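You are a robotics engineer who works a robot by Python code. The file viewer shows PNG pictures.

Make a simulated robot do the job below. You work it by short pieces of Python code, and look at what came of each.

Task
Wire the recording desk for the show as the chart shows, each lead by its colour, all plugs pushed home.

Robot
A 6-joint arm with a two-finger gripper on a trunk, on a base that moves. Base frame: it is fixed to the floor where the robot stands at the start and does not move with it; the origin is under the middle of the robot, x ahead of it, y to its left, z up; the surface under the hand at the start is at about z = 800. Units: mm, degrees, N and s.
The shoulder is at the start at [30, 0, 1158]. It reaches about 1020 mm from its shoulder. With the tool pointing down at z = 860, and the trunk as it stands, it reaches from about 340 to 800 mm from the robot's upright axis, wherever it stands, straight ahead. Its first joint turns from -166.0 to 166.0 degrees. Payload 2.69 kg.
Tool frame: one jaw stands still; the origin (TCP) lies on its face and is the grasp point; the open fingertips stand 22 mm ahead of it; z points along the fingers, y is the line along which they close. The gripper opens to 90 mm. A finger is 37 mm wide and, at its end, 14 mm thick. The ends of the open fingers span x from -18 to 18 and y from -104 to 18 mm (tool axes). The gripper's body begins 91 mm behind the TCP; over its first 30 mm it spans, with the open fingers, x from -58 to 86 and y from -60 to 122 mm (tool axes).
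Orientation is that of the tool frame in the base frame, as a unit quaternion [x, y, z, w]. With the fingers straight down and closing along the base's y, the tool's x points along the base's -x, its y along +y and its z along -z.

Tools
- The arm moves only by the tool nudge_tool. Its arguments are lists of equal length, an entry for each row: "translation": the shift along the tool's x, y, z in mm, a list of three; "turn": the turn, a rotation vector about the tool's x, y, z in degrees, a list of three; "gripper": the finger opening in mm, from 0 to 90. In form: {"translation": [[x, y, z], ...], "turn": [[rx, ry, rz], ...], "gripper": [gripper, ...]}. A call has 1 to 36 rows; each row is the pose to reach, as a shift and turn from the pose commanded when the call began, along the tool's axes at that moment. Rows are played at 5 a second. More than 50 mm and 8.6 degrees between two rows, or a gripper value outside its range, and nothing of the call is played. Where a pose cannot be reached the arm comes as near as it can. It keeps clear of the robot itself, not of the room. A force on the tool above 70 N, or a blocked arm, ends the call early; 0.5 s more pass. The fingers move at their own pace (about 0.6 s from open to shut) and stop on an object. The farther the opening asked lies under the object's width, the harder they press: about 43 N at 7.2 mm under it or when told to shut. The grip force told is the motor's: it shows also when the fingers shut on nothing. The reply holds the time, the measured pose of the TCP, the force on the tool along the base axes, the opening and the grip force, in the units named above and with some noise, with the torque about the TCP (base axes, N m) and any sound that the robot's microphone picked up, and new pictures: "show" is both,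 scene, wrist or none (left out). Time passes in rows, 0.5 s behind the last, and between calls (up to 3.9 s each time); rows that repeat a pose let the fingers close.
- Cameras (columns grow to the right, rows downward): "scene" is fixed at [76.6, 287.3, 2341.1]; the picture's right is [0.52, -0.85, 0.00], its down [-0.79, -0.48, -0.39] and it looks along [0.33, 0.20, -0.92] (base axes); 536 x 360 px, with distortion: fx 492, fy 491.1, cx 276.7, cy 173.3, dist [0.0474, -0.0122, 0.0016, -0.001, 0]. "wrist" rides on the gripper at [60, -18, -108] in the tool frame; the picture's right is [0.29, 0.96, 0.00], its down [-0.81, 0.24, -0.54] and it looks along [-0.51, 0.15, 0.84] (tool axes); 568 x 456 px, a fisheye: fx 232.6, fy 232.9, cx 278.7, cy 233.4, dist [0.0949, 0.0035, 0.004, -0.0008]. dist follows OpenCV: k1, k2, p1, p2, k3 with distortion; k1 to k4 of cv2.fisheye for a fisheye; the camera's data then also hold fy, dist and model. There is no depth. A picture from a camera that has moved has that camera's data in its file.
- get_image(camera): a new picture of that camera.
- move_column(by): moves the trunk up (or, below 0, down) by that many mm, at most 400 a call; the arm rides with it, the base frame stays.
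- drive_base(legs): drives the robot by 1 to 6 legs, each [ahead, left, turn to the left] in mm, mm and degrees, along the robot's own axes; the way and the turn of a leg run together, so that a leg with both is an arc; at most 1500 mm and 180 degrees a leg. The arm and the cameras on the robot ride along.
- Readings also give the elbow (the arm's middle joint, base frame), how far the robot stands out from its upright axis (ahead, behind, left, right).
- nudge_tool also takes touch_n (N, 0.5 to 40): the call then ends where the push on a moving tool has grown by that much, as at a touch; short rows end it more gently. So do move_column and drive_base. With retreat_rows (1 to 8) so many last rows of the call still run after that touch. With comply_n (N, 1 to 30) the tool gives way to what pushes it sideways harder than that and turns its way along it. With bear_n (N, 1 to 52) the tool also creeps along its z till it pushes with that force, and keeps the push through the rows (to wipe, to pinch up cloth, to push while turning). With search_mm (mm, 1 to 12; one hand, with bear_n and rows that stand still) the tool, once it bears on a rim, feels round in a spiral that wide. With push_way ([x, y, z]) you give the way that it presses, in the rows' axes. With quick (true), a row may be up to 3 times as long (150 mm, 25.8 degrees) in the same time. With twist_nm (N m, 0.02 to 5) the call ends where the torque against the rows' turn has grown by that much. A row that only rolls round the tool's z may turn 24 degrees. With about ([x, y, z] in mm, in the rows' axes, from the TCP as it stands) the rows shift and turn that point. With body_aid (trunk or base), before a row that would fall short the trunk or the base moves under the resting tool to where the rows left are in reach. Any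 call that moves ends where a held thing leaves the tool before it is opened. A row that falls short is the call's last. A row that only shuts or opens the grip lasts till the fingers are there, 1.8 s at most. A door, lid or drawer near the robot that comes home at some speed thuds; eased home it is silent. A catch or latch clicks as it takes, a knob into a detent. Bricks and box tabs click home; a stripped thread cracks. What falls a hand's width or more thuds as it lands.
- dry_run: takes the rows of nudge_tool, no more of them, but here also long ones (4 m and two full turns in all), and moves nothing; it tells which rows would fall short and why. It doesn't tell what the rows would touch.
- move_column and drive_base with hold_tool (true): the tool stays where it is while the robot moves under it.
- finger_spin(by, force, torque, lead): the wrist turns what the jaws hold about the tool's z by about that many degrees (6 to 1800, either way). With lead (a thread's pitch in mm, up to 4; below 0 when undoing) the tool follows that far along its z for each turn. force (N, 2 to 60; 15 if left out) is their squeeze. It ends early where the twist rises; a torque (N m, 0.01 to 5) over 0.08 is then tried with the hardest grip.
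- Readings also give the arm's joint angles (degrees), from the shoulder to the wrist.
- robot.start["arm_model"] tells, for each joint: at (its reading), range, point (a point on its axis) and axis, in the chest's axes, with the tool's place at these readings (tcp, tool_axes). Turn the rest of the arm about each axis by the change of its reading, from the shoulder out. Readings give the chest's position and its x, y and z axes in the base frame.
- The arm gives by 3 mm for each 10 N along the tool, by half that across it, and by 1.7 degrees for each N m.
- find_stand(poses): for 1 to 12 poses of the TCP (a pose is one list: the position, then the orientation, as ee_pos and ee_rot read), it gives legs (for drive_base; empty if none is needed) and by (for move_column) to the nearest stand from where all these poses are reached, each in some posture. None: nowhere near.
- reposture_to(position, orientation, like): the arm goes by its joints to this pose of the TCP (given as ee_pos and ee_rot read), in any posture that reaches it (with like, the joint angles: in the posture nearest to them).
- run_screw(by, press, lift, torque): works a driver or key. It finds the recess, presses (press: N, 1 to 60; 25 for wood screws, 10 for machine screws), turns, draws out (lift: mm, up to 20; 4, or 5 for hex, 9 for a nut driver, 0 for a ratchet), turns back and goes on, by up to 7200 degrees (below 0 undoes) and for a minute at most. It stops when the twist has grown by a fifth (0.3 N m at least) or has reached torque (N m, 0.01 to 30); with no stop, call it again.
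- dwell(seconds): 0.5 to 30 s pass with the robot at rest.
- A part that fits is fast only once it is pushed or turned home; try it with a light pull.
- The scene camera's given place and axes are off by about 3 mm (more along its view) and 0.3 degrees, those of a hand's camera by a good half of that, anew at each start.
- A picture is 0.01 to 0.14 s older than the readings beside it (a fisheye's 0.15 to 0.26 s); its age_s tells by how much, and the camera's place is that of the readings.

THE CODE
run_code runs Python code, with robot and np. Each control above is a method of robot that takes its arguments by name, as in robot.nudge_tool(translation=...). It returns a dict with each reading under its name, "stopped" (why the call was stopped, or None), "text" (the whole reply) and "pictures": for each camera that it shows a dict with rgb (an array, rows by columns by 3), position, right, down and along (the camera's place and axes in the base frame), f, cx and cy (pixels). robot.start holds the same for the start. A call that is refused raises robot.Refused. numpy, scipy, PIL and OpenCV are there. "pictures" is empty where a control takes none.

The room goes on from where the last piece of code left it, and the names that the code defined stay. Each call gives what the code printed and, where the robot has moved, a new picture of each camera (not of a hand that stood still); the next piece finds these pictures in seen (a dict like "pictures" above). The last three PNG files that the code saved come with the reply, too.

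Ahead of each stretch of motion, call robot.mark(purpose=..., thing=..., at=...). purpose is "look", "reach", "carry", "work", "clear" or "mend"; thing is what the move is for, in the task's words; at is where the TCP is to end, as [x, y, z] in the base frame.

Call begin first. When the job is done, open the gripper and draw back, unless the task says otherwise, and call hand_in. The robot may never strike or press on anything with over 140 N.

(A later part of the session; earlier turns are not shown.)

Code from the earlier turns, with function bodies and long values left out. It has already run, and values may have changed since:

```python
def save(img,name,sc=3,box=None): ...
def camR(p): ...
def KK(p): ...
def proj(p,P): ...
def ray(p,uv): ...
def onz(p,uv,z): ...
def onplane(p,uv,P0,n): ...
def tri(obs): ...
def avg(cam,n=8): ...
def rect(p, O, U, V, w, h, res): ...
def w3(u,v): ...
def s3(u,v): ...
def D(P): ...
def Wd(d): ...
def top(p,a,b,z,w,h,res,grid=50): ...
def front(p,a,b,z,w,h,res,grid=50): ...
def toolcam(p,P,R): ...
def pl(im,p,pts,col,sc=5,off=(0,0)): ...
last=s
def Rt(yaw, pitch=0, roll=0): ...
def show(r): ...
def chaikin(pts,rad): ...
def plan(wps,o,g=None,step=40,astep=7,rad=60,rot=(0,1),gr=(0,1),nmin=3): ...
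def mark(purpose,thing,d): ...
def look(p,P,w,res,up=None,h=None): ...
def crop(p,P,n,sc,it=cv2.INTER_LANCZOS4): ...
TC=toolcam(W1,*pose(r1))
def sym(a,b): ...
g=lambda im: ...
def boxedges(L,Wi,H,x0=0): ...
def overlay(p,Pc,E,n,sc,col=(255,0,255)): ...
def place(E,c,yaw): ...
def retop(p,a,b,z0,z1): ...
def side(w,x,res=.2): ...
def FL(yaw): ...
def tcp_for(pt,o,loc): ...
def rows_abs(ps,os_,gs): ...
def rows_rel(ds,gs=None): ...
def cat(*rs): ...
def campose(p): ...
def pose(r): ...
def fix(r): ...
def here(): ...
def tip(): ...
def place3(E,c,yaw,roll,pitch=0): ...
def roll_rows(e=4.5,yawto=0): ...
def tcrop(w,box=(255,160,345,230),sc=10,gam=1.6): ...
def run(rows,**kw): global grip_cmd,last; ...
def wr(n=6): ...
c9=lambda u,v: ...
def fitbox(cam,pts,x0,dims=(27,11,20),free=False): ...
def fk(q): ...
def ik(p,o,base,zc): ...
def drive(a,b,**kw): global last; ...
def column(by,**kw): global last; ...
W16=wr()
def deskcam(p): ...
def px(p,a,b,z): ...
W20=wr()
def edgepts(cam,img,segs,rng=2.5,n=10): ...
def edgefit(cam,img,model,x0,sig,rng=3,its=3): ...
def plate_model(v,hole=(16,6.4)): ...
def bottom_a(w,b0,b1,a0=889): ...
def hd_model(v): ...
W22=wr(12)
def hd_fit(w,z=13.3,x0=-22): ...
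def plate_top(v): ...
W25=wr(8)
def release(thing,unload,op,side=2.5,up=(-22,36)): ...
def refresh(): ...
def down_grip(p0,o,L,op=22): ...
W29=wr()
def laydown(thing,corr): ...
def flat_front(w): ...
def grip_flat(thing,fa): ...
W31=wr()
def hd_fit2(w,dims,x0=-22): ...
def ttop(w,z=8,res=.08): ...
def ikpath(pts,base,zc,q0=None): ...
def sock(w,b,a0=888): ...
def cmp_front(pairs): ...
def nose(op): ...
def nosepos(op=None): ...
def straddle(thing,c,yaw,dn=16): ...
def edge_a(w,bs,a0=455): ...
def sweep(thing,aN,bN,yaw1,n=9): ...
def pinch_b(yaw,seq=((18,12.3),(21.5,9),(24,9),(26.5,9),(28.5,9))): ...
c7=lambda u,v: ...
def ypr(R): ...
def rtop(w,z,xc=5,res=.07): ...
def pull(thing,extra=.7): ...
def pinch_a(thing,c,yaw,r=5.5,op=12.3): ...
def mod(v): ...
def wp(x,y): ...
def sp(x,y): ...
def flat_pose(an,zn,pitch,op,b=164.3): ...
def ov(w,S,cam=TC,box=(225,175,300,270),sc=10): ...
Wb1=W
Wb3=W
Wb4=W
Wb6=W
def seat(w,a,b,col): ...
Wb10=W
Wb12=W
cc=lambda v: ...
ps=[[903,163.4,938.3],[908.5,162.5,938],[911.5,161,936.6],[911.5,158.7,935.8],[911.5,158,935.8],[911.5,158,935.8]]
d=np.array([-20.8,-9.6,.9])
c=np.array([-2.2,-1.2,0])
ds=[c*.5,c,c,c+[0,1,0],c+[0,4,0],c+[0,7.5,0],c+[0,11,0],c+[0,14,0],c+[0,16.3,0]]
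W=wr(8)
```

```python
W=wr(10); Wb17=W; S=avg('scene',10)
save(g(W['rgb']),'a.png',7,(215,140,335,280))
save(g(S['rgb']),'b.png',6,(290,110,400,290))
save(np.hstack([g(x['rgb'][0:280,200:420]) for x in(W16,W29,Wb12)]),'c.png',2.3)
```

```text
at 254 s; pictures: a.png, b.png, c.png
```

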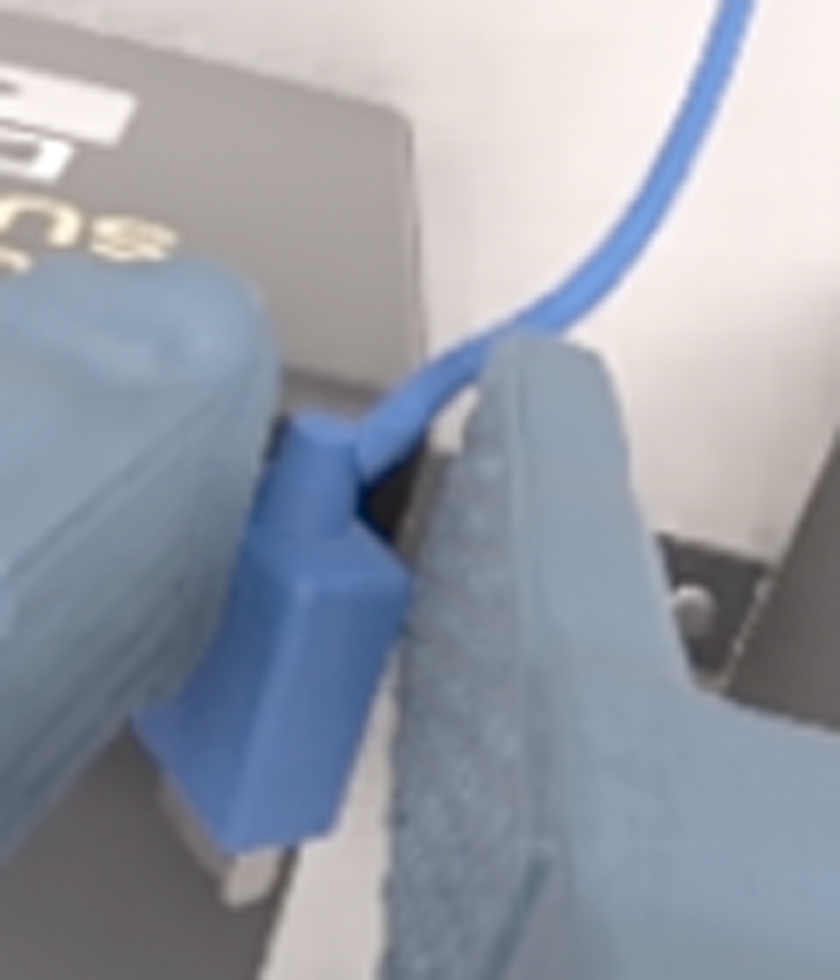

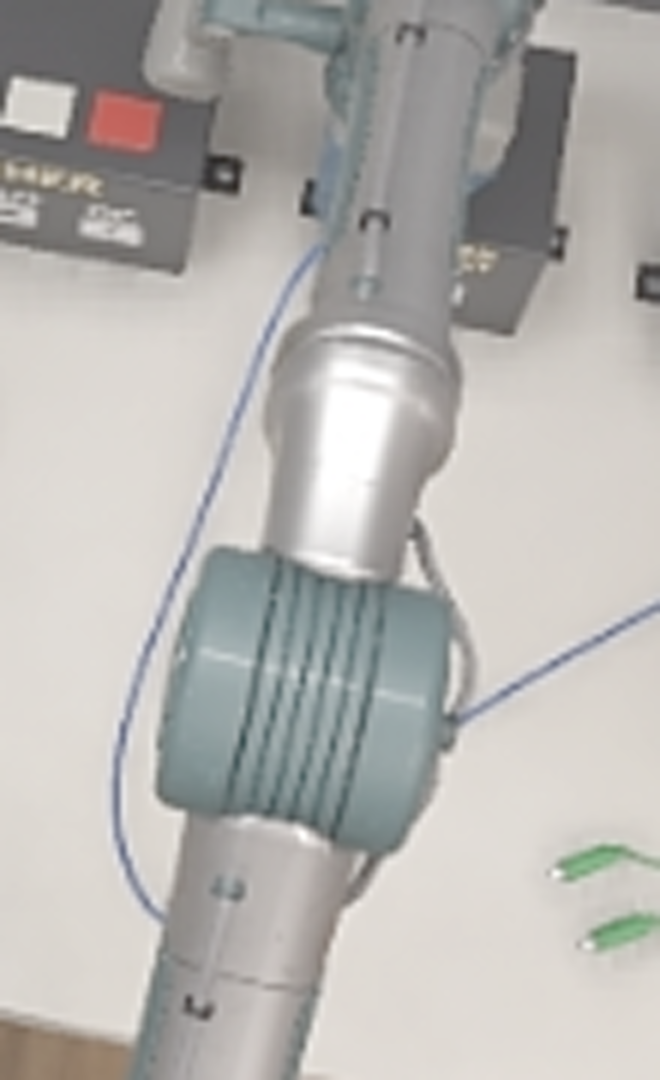

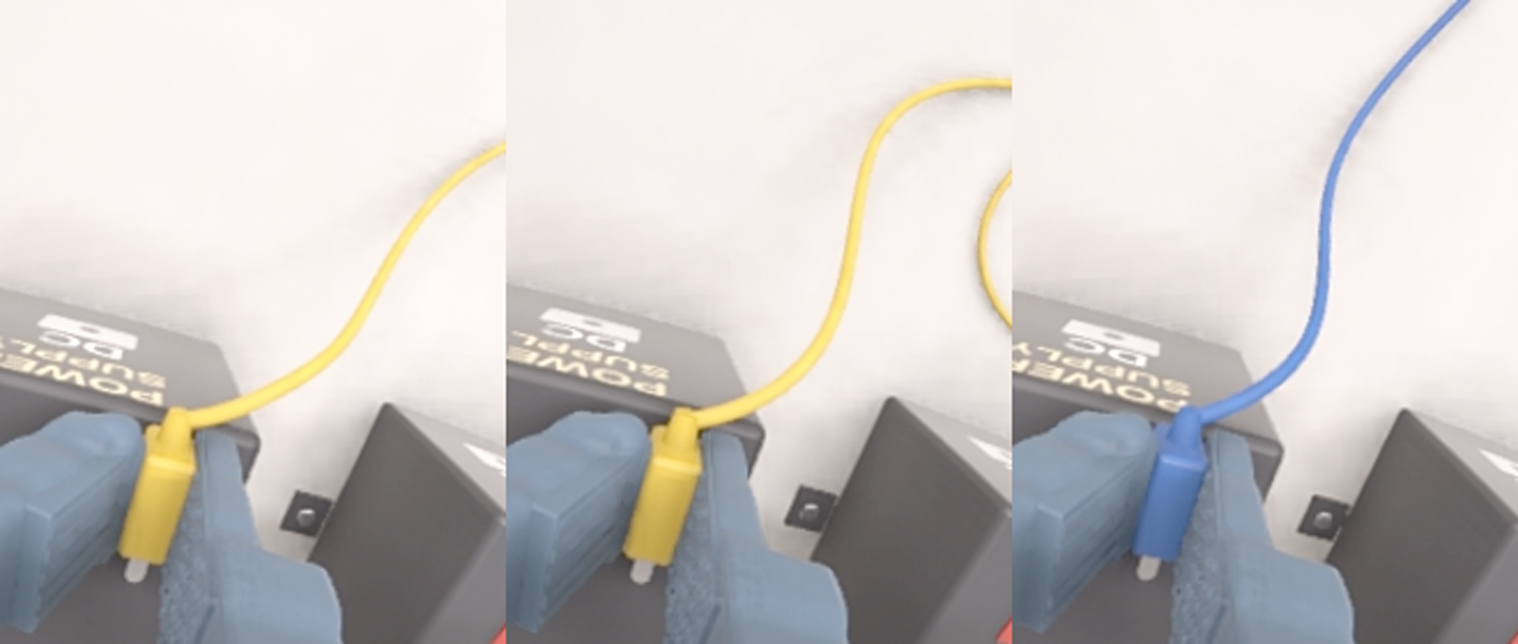

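```python
ds=np.array([[0,-1,.5],[0,-2,.8],[-3,-4,1],[-4,-10,1],[-4,-17,1],[-4,-22,1],[-4,-24,1]])
mark('mend','blue plug',here()+ds[-1])
run(rows_rel(ds,0))
W=wr(8); Wb18=W
save(np.hstack([g(top(W,900,140,911,70,80,.1,5)),g(ttop(W,4.5))]),'a.png',1); print(nosepos())
```

```text
resid [ 0.1  1.7 -0.1] [-0.3  0.2 -1.3]
t 255.8 desk [884.4 139.8 937.6] ypr [-0.17 -0.2   2.28] F [0.2 1.1 3.8] T [ 0.   -0.05  0.02] open 11.4 41.5 stop None J [-16.5, 42.1, 0.0, 62.7, 2.3, 75.1, -4.3]
    ["joints allow a turn about the tool's z of: [170.0, -160.0]"]
[884.35120166 120.68387595 929.94516441]
at 256 s; pictures: scene, wrist, a.png
```

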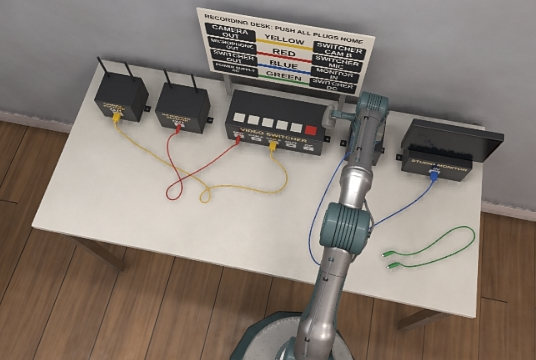

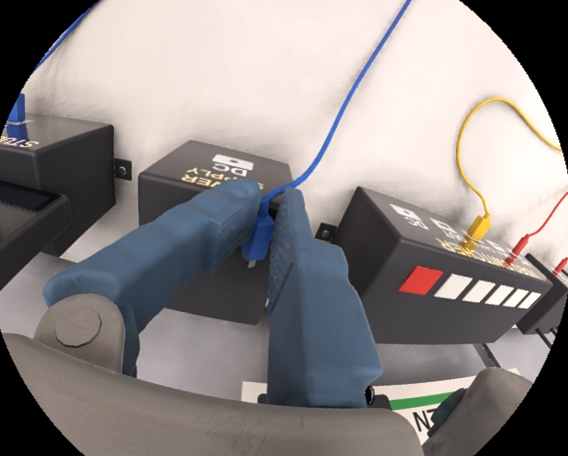

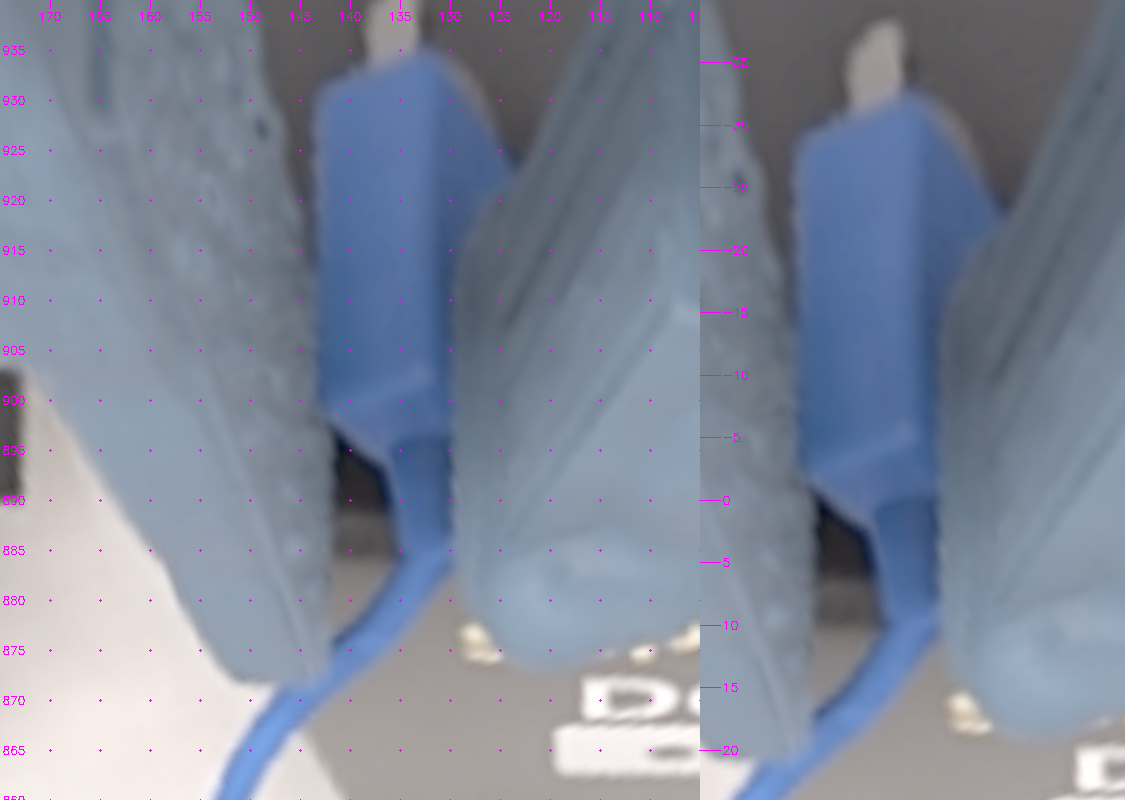

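```python
sq=[(0,1.2,15),(1,2.2,15),(3,3.6,15),(7,5.2,18.2),(11,5.8,18.2),(15,5.8,18.2),(18.5,5.3,18.2),(21.3,4.5,18.2),(23,3.7,18.2)]
mark('work','blue plug',here()+[0,23,3.7])
run(rows_rel([[0,b,z] for b,z,_ in sq],[s[2] for s in sq]))
W=wr(8); Wb19=W
save(np.hstack([g(top(W,900,145,911,70,80,.1,5)),g(top(W,900,145,921.5,70,80,.1,5))]),'a.png',1); print(nosepos())
```

```text
resid [ 1.   0.6 -0.9] [ 0.9 -1.1 -0.4]
t 258.0 desk [884.7 162.7 941. ] ypr [-0.18 -0.11  2.21] F [-0.3  0.9 -0.7] T [0.01 0.03 0.  ] open 18.6 0.0 stop None J [-18.4, 41.9, 0.0, 62.5, 2.2, 75.4, -2.4]
    ["joints allow a turn about the tool's z of: [170.0, -170.0]"]
[884.64572212 136.22448686 931.45961794]
at 258 s; pictures: scene, wrist, a.png
```

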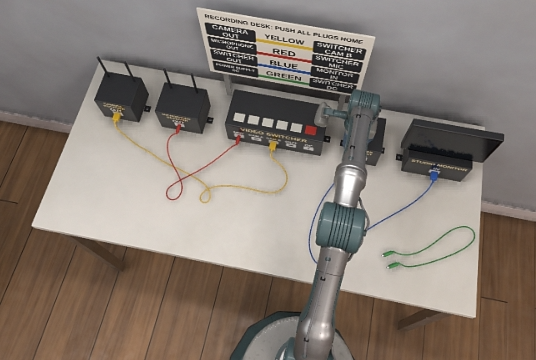

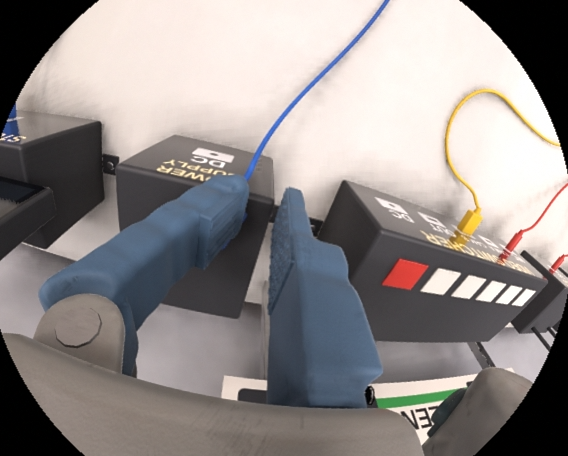

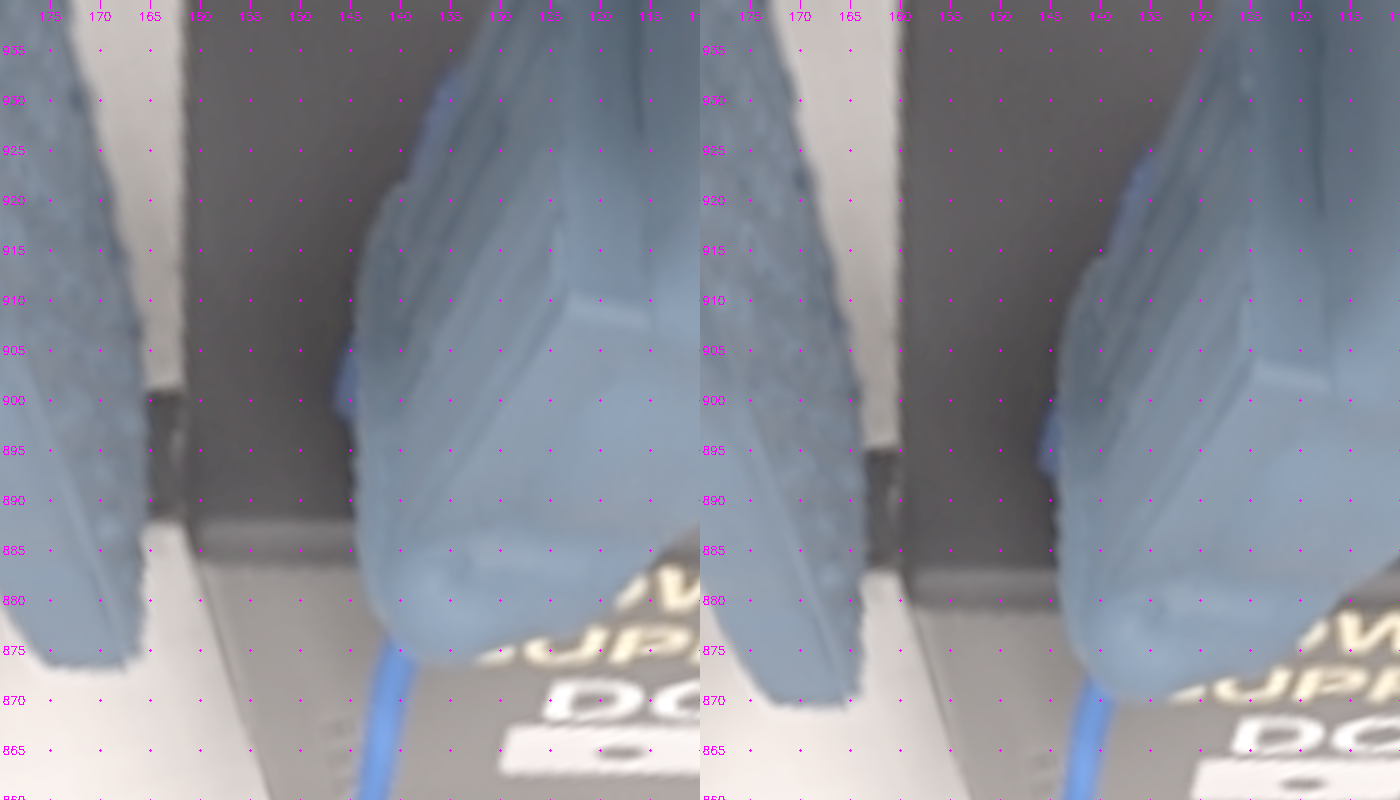

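```python
mark('reach','blue plug',[899,164.3,929.9])
run(rows_rel([[0,0,1.5],[0,0,2.5],[1,0,2.8],[5,0,2.5],[10,0,1.5],[13,0,0]],[24,33,44,52,52,52]))
W=wr(8); Wb20=W
save(np.hstack([g(top(W,900,138,911,70,80,.1,5)),g(top(W,900,138,921.5,70,80,.1,5))]),'a.png',1); print(nosepos())
```

```text
resid [ 0.9 -0.3  2.5] [-0.1 -1.1  1.9]
t 259.5 desk [897.8 162.4 941.8] ypr [-0.1  -0.22  2.15] F [-0.2  0.1  0.5] T [-0.01  0.01 -0.02] open 52.3 0.1 stop None J [-18.5, 44.1, 0.0, 58.2, 2.2, 77.3, -2.3]
    ["joints allow a turn about the tool's z of: [170.0, -170.0]"]
[897.76883373 101.75282308 930.59675514]
at 260 s; pictures: scene, wrist, a.png
```

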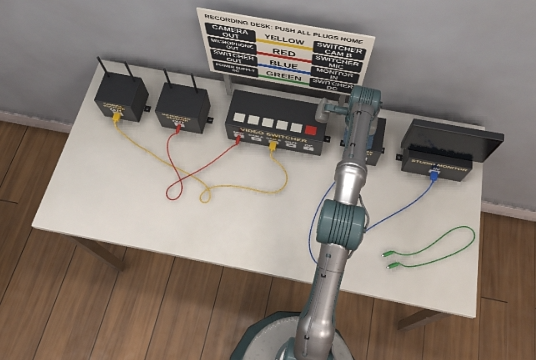

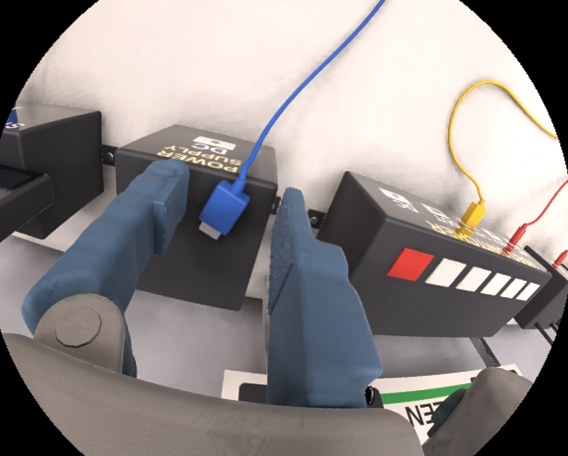

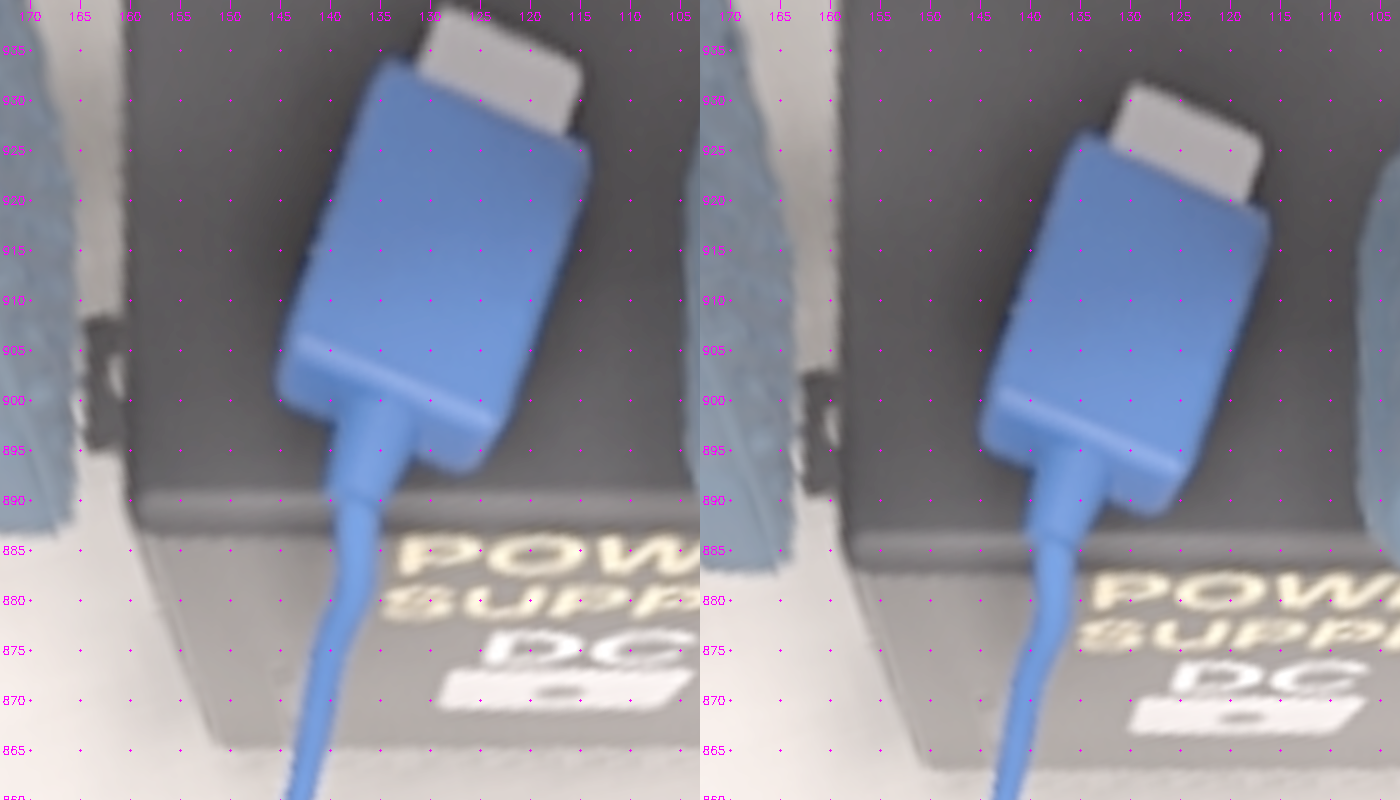

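```python
sq=[(898.3,163.6,939,52),(899,164.3,934.5,52),(899,164.3,931.3,49),(899,164.3,931,45),(899,164.3,931,41),(899,164.3,931,37),(899,164.3,931,33),(899,164.3,930.6,29),(899,164.3,930,25)]
run(rows_abs(np.array(sq)[:,:3],[[0,0,2]]*len(sq),[s[3] for s in sq]),touch_n=4)
W=wr(8); Wb21=W
save(np.hstack([g(top(W,900,150,911,70,80,.1,5)),g(top(W,900,150,921.5,70,80,.1,5))]),'a.png',1); print(nosepos())
```

```text
resid [-1.2 -0.9 -0. ] [-1.4 -1.2  0.4]
t 262.5 desk [898.6 163.9 930.1] ypr [-0.04 -0.09  1.98] F [ 0.1 -0.6  0.4] T [0.   0.03 0.01] open 25.4 0.0 stop None J [-18.6, 44.6, 0.0, 59.1, 2.1, 76.0, -2.1]
    ["joints allow a turn about the tool's z of: [170.0, -170.0]"]
[898.5450986  130.48921997 919.29123048]
at 262 s; pictures: scene, wrist, a.png
```

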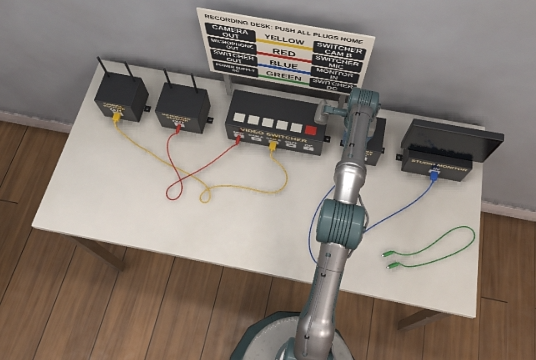

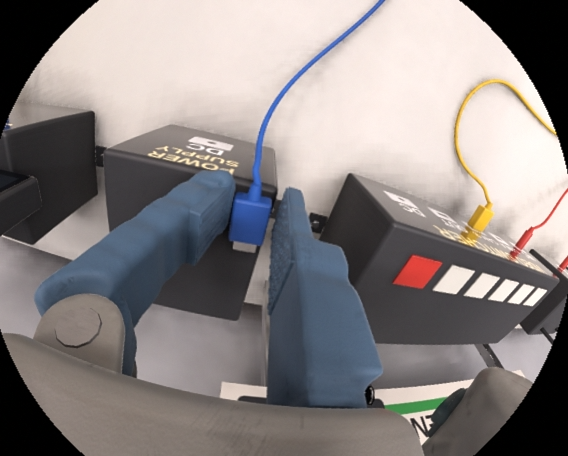

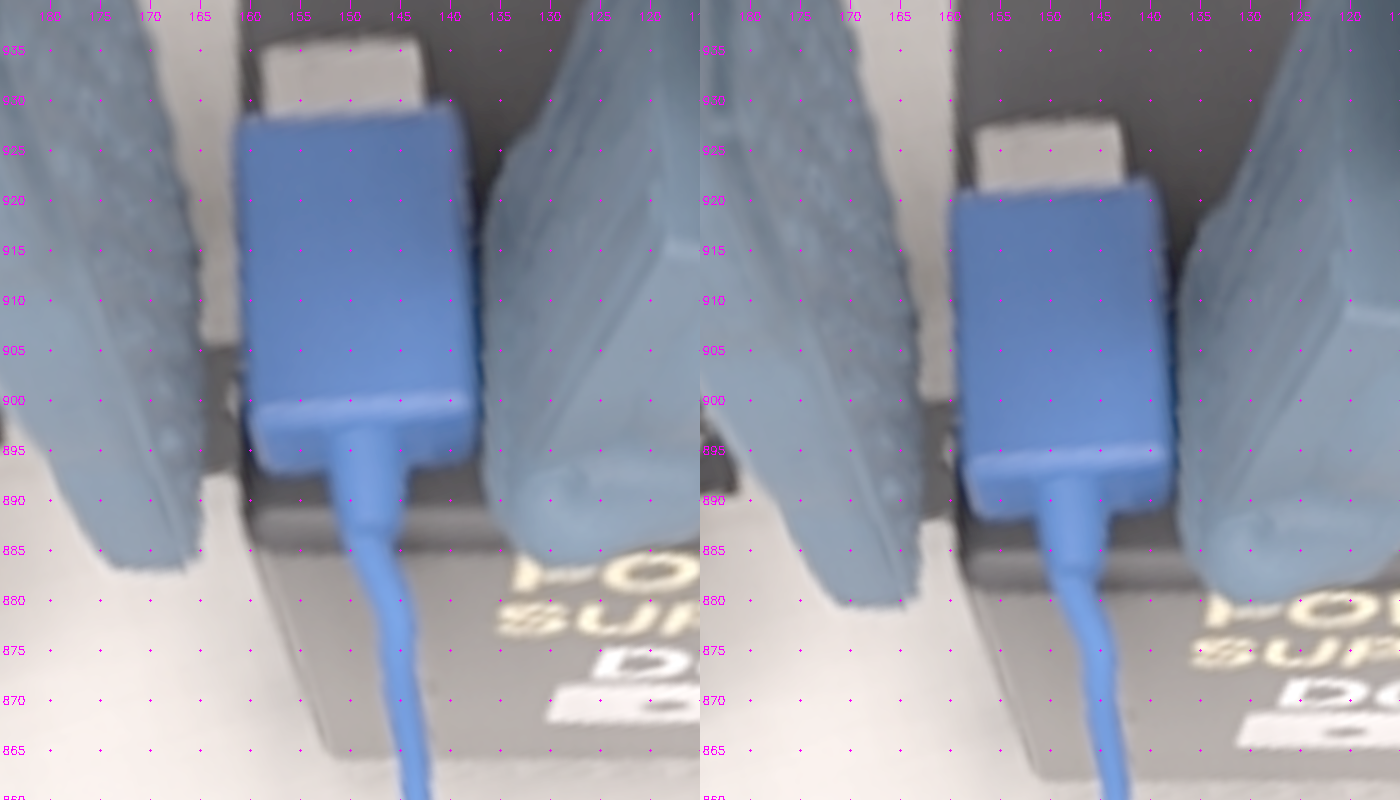

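```python
d=np.array([0,0,-.6])
run(rows_rel([d,d,d],[21.5,0,0]))
W=wr(8); Wb22=W
v1,e=edgefit(TC,W['rgb'],hd_model,[-22.8,-10.3,13.1,0,0,3,28.8,20.5,9.0,14.7],[9,9,5,.3,20,20,.01,.01,.01,.01],rng=1.5); print(v1.round(2),e)
save(np.hstack([g(ttop(x,8)) for x in(W20,W31,Wb1,W)]),'a.png',1)
```

```text
resid [ 1.  -0.1 -0.7] [-0.5  0.6  0. ]
t 263.5 desk [898.6 164.  929.3] ypr [-0.02 -0.03  1.96] F [0.7 0.1 2.1] T [-0.01 -0.02  0.  ] open 19.5 42.8 stop None J [-18.7, 44.8, 0.0, 59.0, 2.0, 76.2, -2.0]
    ['mean force: [0.7, -0.66, 0.95]', "joints allow a turn about the tool's z of: [170.0, -170.0]"]
[-22.5  -10.47  12.69   0.98  -0.31   7.54  28.8   20.5    9.    14.7 ] 0.3189822417122933
at 264 s; pictures: scene, wrist, a.png
```

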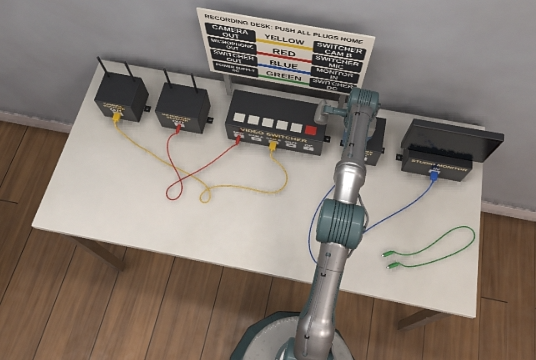

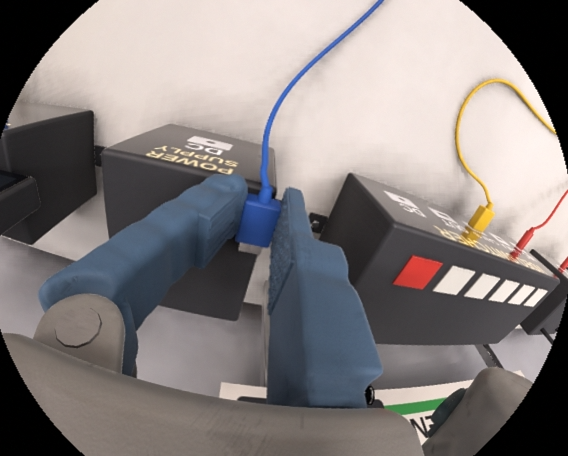

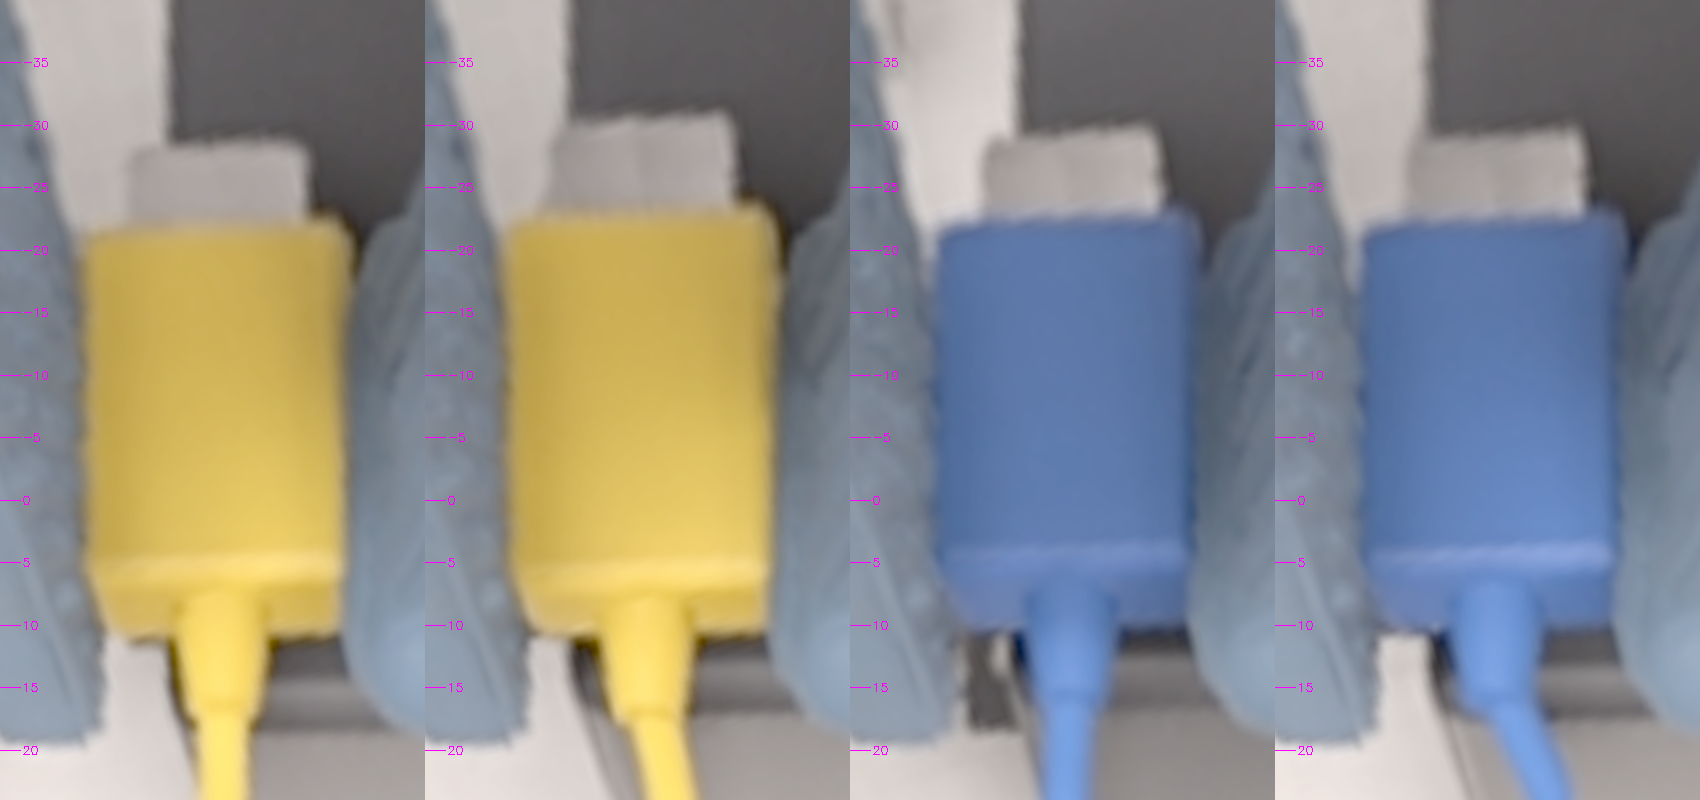

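```python
mark('carry','blue plug',[864,355,857.5])
run(plan([[892,164,957],[820,215,945],[803,335,872],[815,355,858]],[0,-.5,3],0,step=35,rad=45))
W=wr(8); Wb23=W
v=sock(W,345); v=sock(W,v[1])
v1,e=edgefit(TC,W['rgb'],hd_model,[-23,-10.3,13.1,0,0,4,28.8,20.5,9.0,14.7],[9,9,5,.3,20,20,.01,.01,.01,.01],rng=1.2); print(v1.round(2),e)
save(np.hstack([g(front(W,v[0],330,850,150,80,.125,5)),g(ttop(W,8,.1))]),'a.png',1)
```

```text
resid [-0.1  0.5 -1.1] [ 0.2  1.5 -2.3]
t 266.2 desk [815.  355.4 857.4] ypr [-0.08 -0.43  3.02] F [ 0.4  0.4 -0.6] T [-0.    0.02  0.01] open 19.5 43.0 stop None J [-35.8, 38.3, 0.0, 82.5, 3.3, 57.9, 13.8]
    ["joints allow a turn about the tool's z of: [150.0, -180.0]"]
bottom (array([890.08824595, 890.25276583]), np.float64(0.08304823600800659))
plate [888.17 346.79 846.05  35.13  22.77] 0.11
bottom (array([890.08981348, 890.1813476 ]), np.float64(0.10410283937255134))
plate [888.14 346.79 846.07  35.11  22.77] 0.11
[-23.43 -10.15  14.15   0.86   0.27   5.87  28.8   20.5    9.    14.7 ] 0.31805358041672704
at 266 s; pictures: scene, wrist, a.png
```

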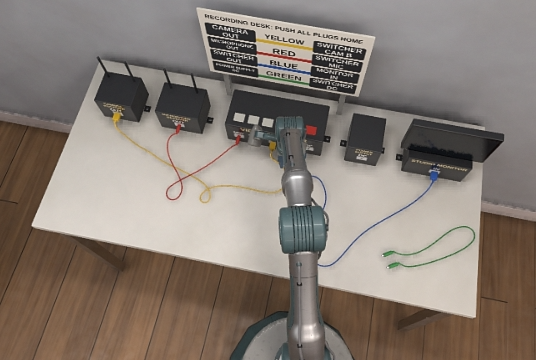

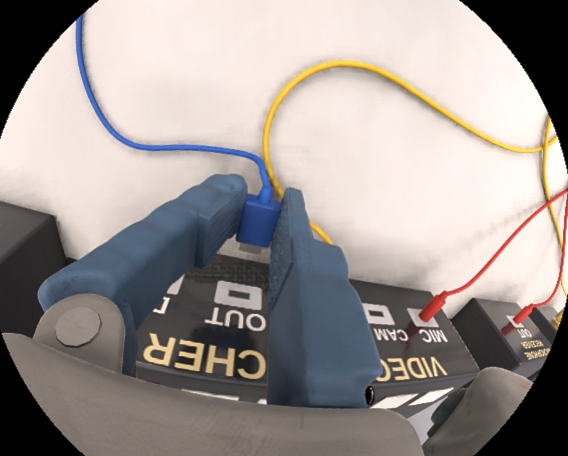

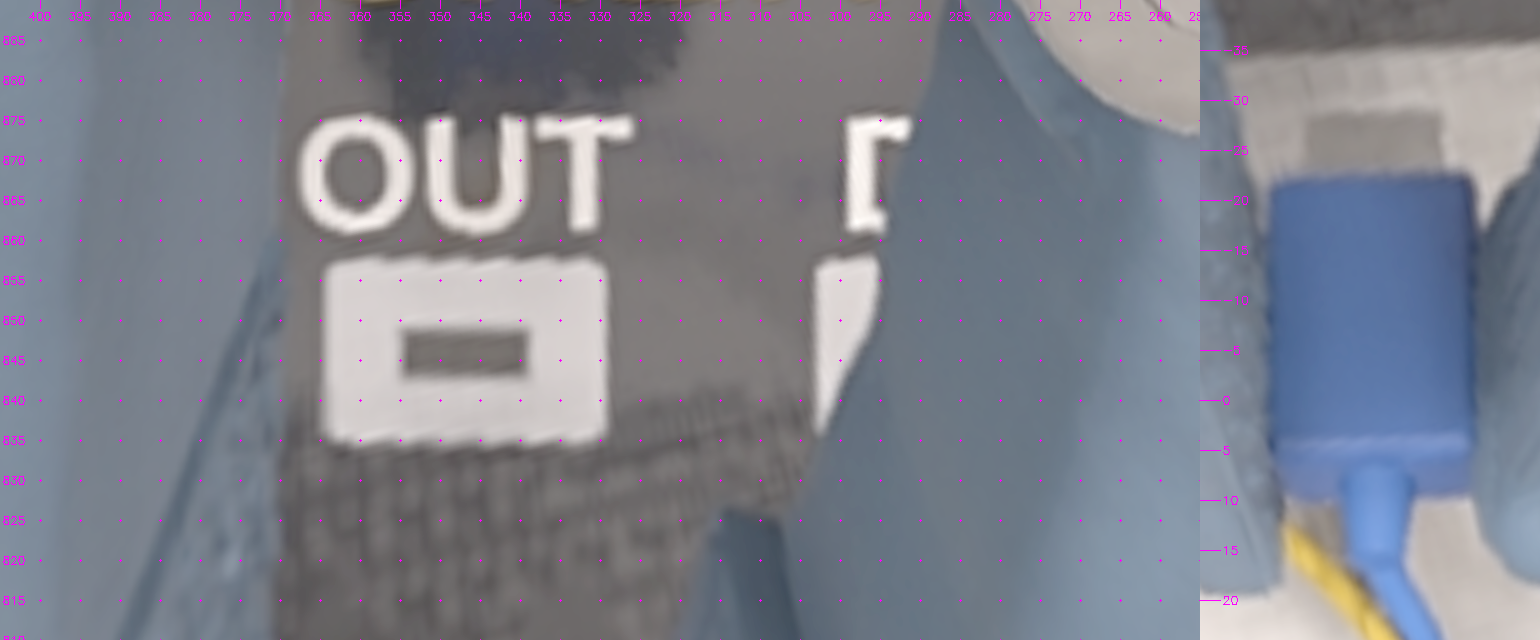

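```python
loc=[-23,-10.3,13.4]; o=[0,-1,3.3]
t=tcp_for(np.array([875.1,346.8,844.5]),o,loc); print(t)
run(plan([t],o,0,step=12))
W=wr(8); Wb24=W
save(cmp_front([(W,887.6,346.8),(Wb3,887.4,-133.1),(W22,887.4,406.4)]),'a.png',.7)
```

```text
[851.86964077 356.33478674 858.06791258]
  resid [ 1.3 -0.2  0.8] [-0.1 -0.4  0.1]
t 267.9 desk [852.1 356.2 858.2] ypr [-0.08 -1.03  3.28] F [-0.4  0.7 -0.1] T [-0.02  0.01  0.01] open 19.5 43.2 stop None J [-35.0, 42.8, 0.0, 73.9, 3.2, 61.4, 13.3]
    ["joints allow a turn about the tool's z of: [160.0, -180.0]"]
at 268 s; pictures: scene, wrist, a.png
```

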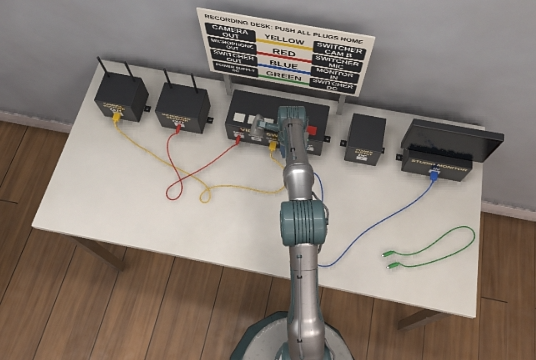

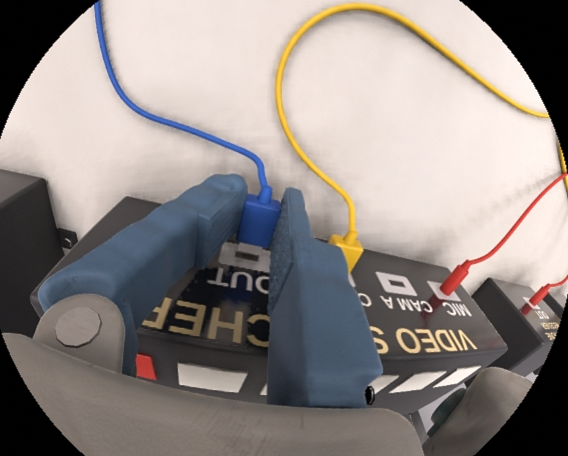

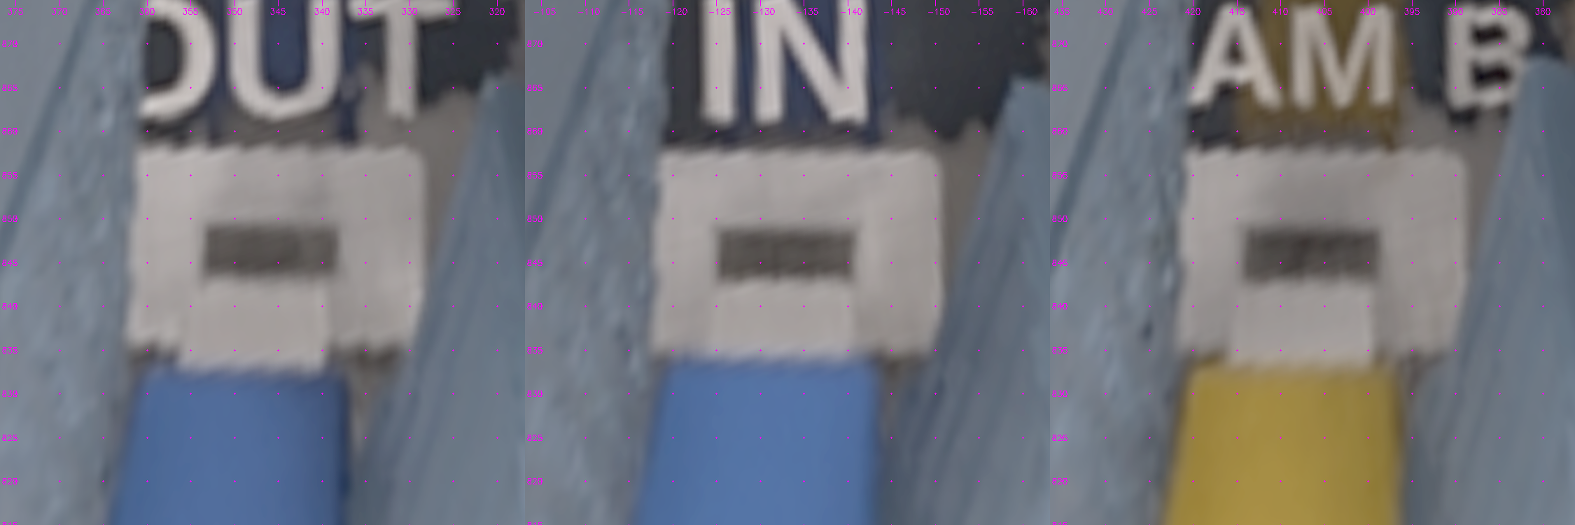

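```python
mark('work','blue plug',here()+[13,-1.5,0])
h0=here()
run(rows_rel([[1.2,-1,0],[2.5,-1.5,0],[4,-1.5,0],[5.5,-1.5,0],[7,-1.5,0]]),touch_n=6)
if not last['stopped'] and abs(D(last['wrist_force'])[0])<4:
    run(rows_rel([[d,0,0] for d in np.arange(1.3,13.1,1.3)]),touch_n=21)
print(here()-h0)
W=wr(6); Wb25=W
save(cmp_front([(W,887.6,346),(Wb6,887.4,-133.1),(W25,887.4,406.4)]),'a.png',.7)
```

```text
t 269.3 desk [854.6 355.4 858.1] ypr [-0.05 -1.    3.2 ] F [-0.2  0.3 -1.1] T [0.02 0.02 0.  ] open 19.5 43.1 stop stopped in row 5: the force on the tool changed by as much as was asked; the commanded pose now lies on the row's line, as far along as the tool got J [-34.8, 43.1, 0.0, 73.3, 3.2, 61.6, 13.1]
    ["joints allow a turn about the tool's z of: [160.0, -180.0]", "stopped in row 5: the force on the tool changed by as much as was asked; the commanded pose now lies on the row's line, as far along as the tool got"]
[ 2.54614926 -0.80319527 -0.1255124 ]
at 269 s; pictures: scene, wrist, a.png
```

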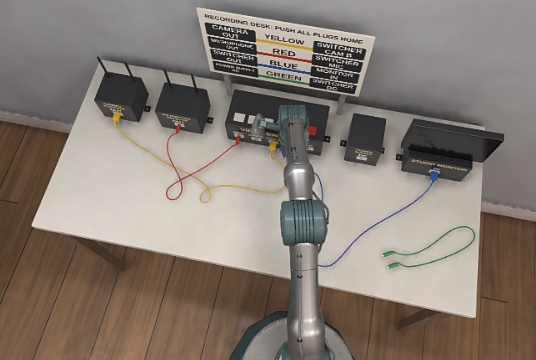

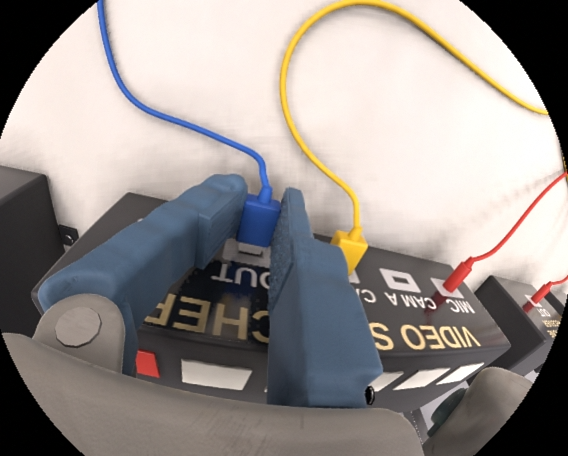

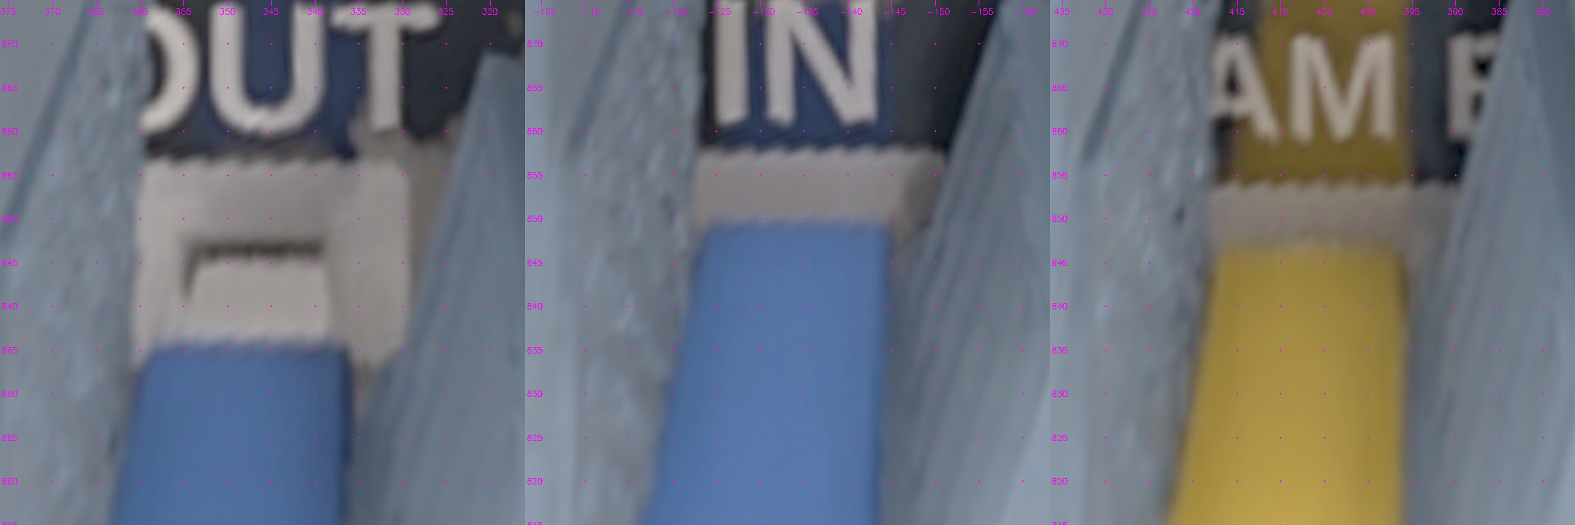

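```python
W=wr(16)
def zf(w,a,b): 
    im=front(w,a,b,845,32,32,.05,2).astype(float); return np.clip((im-30)*1.9,0,255).astype(np.uint8)
save(np.hstack([zf(W,887.6,346.5),zf(Wb4,887.4,-133.1)]),'a.png',1)
```

```text
at 269 s; pictures: a.png
```

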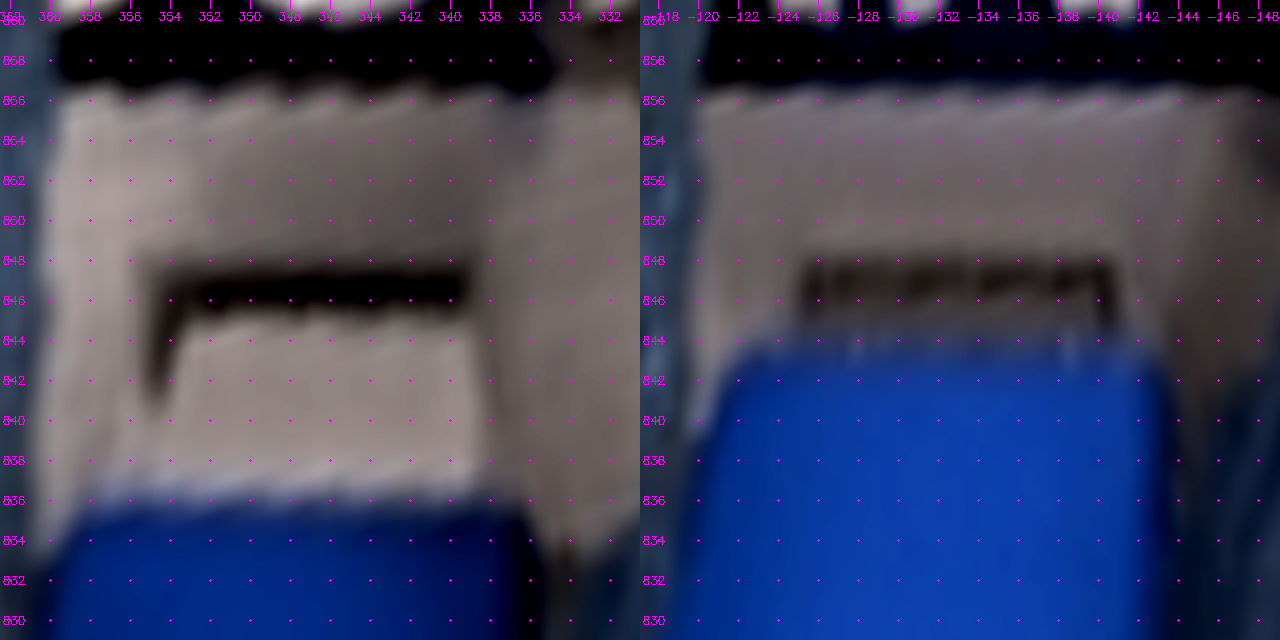

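```python
h0=here()
run(rows_rel([[-.4,.9,.2],[0,1,.2]]+[[d,1,.2] for d in np.arange(1.2,17,1.3)]),touch_n=12)
print(here()-h0)
if here()[0]-h0[0]>4 and 'snap' not in last['text']:
    run(rows_rel([[d,0,0] for d in np.arange(1.2,10.9,1.2)]),touch_n=18)
print(here()-h0)
W=wr(6); Wb25=W
save(cmp_front([(W,887.6,346.5),(Wb6,887.4,-133.1),(W25,887.4,406.4)]),'a.png',.7)
```

```text
t 272.1 desk [862.7 356.7 857.9] ypr [-0.19 -0.97  3.33] F [ 5.1 -0.4 -2.8] T [ 0.01 -0.03  0.04] open 19.5 43.1 stop stopped in row 11: the force on the tool changed by as much as was asked; the commanded pose now lies on the row's line, as far along as the tool got J [-34.7, 44.2, 0.0, 71.2, 3.3, 62.6, 13.1]
    ["joints allow a turn about the tool's z of: [160.0, -180.0]", "stopped in row 11: the force on the tool changed by as much as was asked; the commanded pose now lies on the row's line, as far along as the tool got"]
[ 8.05847376  1.25824631 -0.23793484]
t 274.4 desk [864.8 355.8 859.1] ypr [ 0.14 -0.38  3.5 ] F [-2.3  2.8 -1.4] T [0.04 0.12 0.05] open 19.5 43.0 stop stopped in row 9: the force on the tool changed by as much as was asked; the commanded pose now lies on the row's line, as far along as the tool got J [-34.5, 45.0, 0.0, 69.7, 3.7, 64.0, 12.5]
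    ["joints allow a turn about the tool's z of: [160.0, -180.0]", 'heard: snap', "stopped in row 9: the force on the tool changed by as much as was asked; the commanded pose now lies on the row's line, as far along as the tool got"]
[10.13880523  0.42610483  1.03229982]
at 274 s; pictures: scene, wrist, a.png
```

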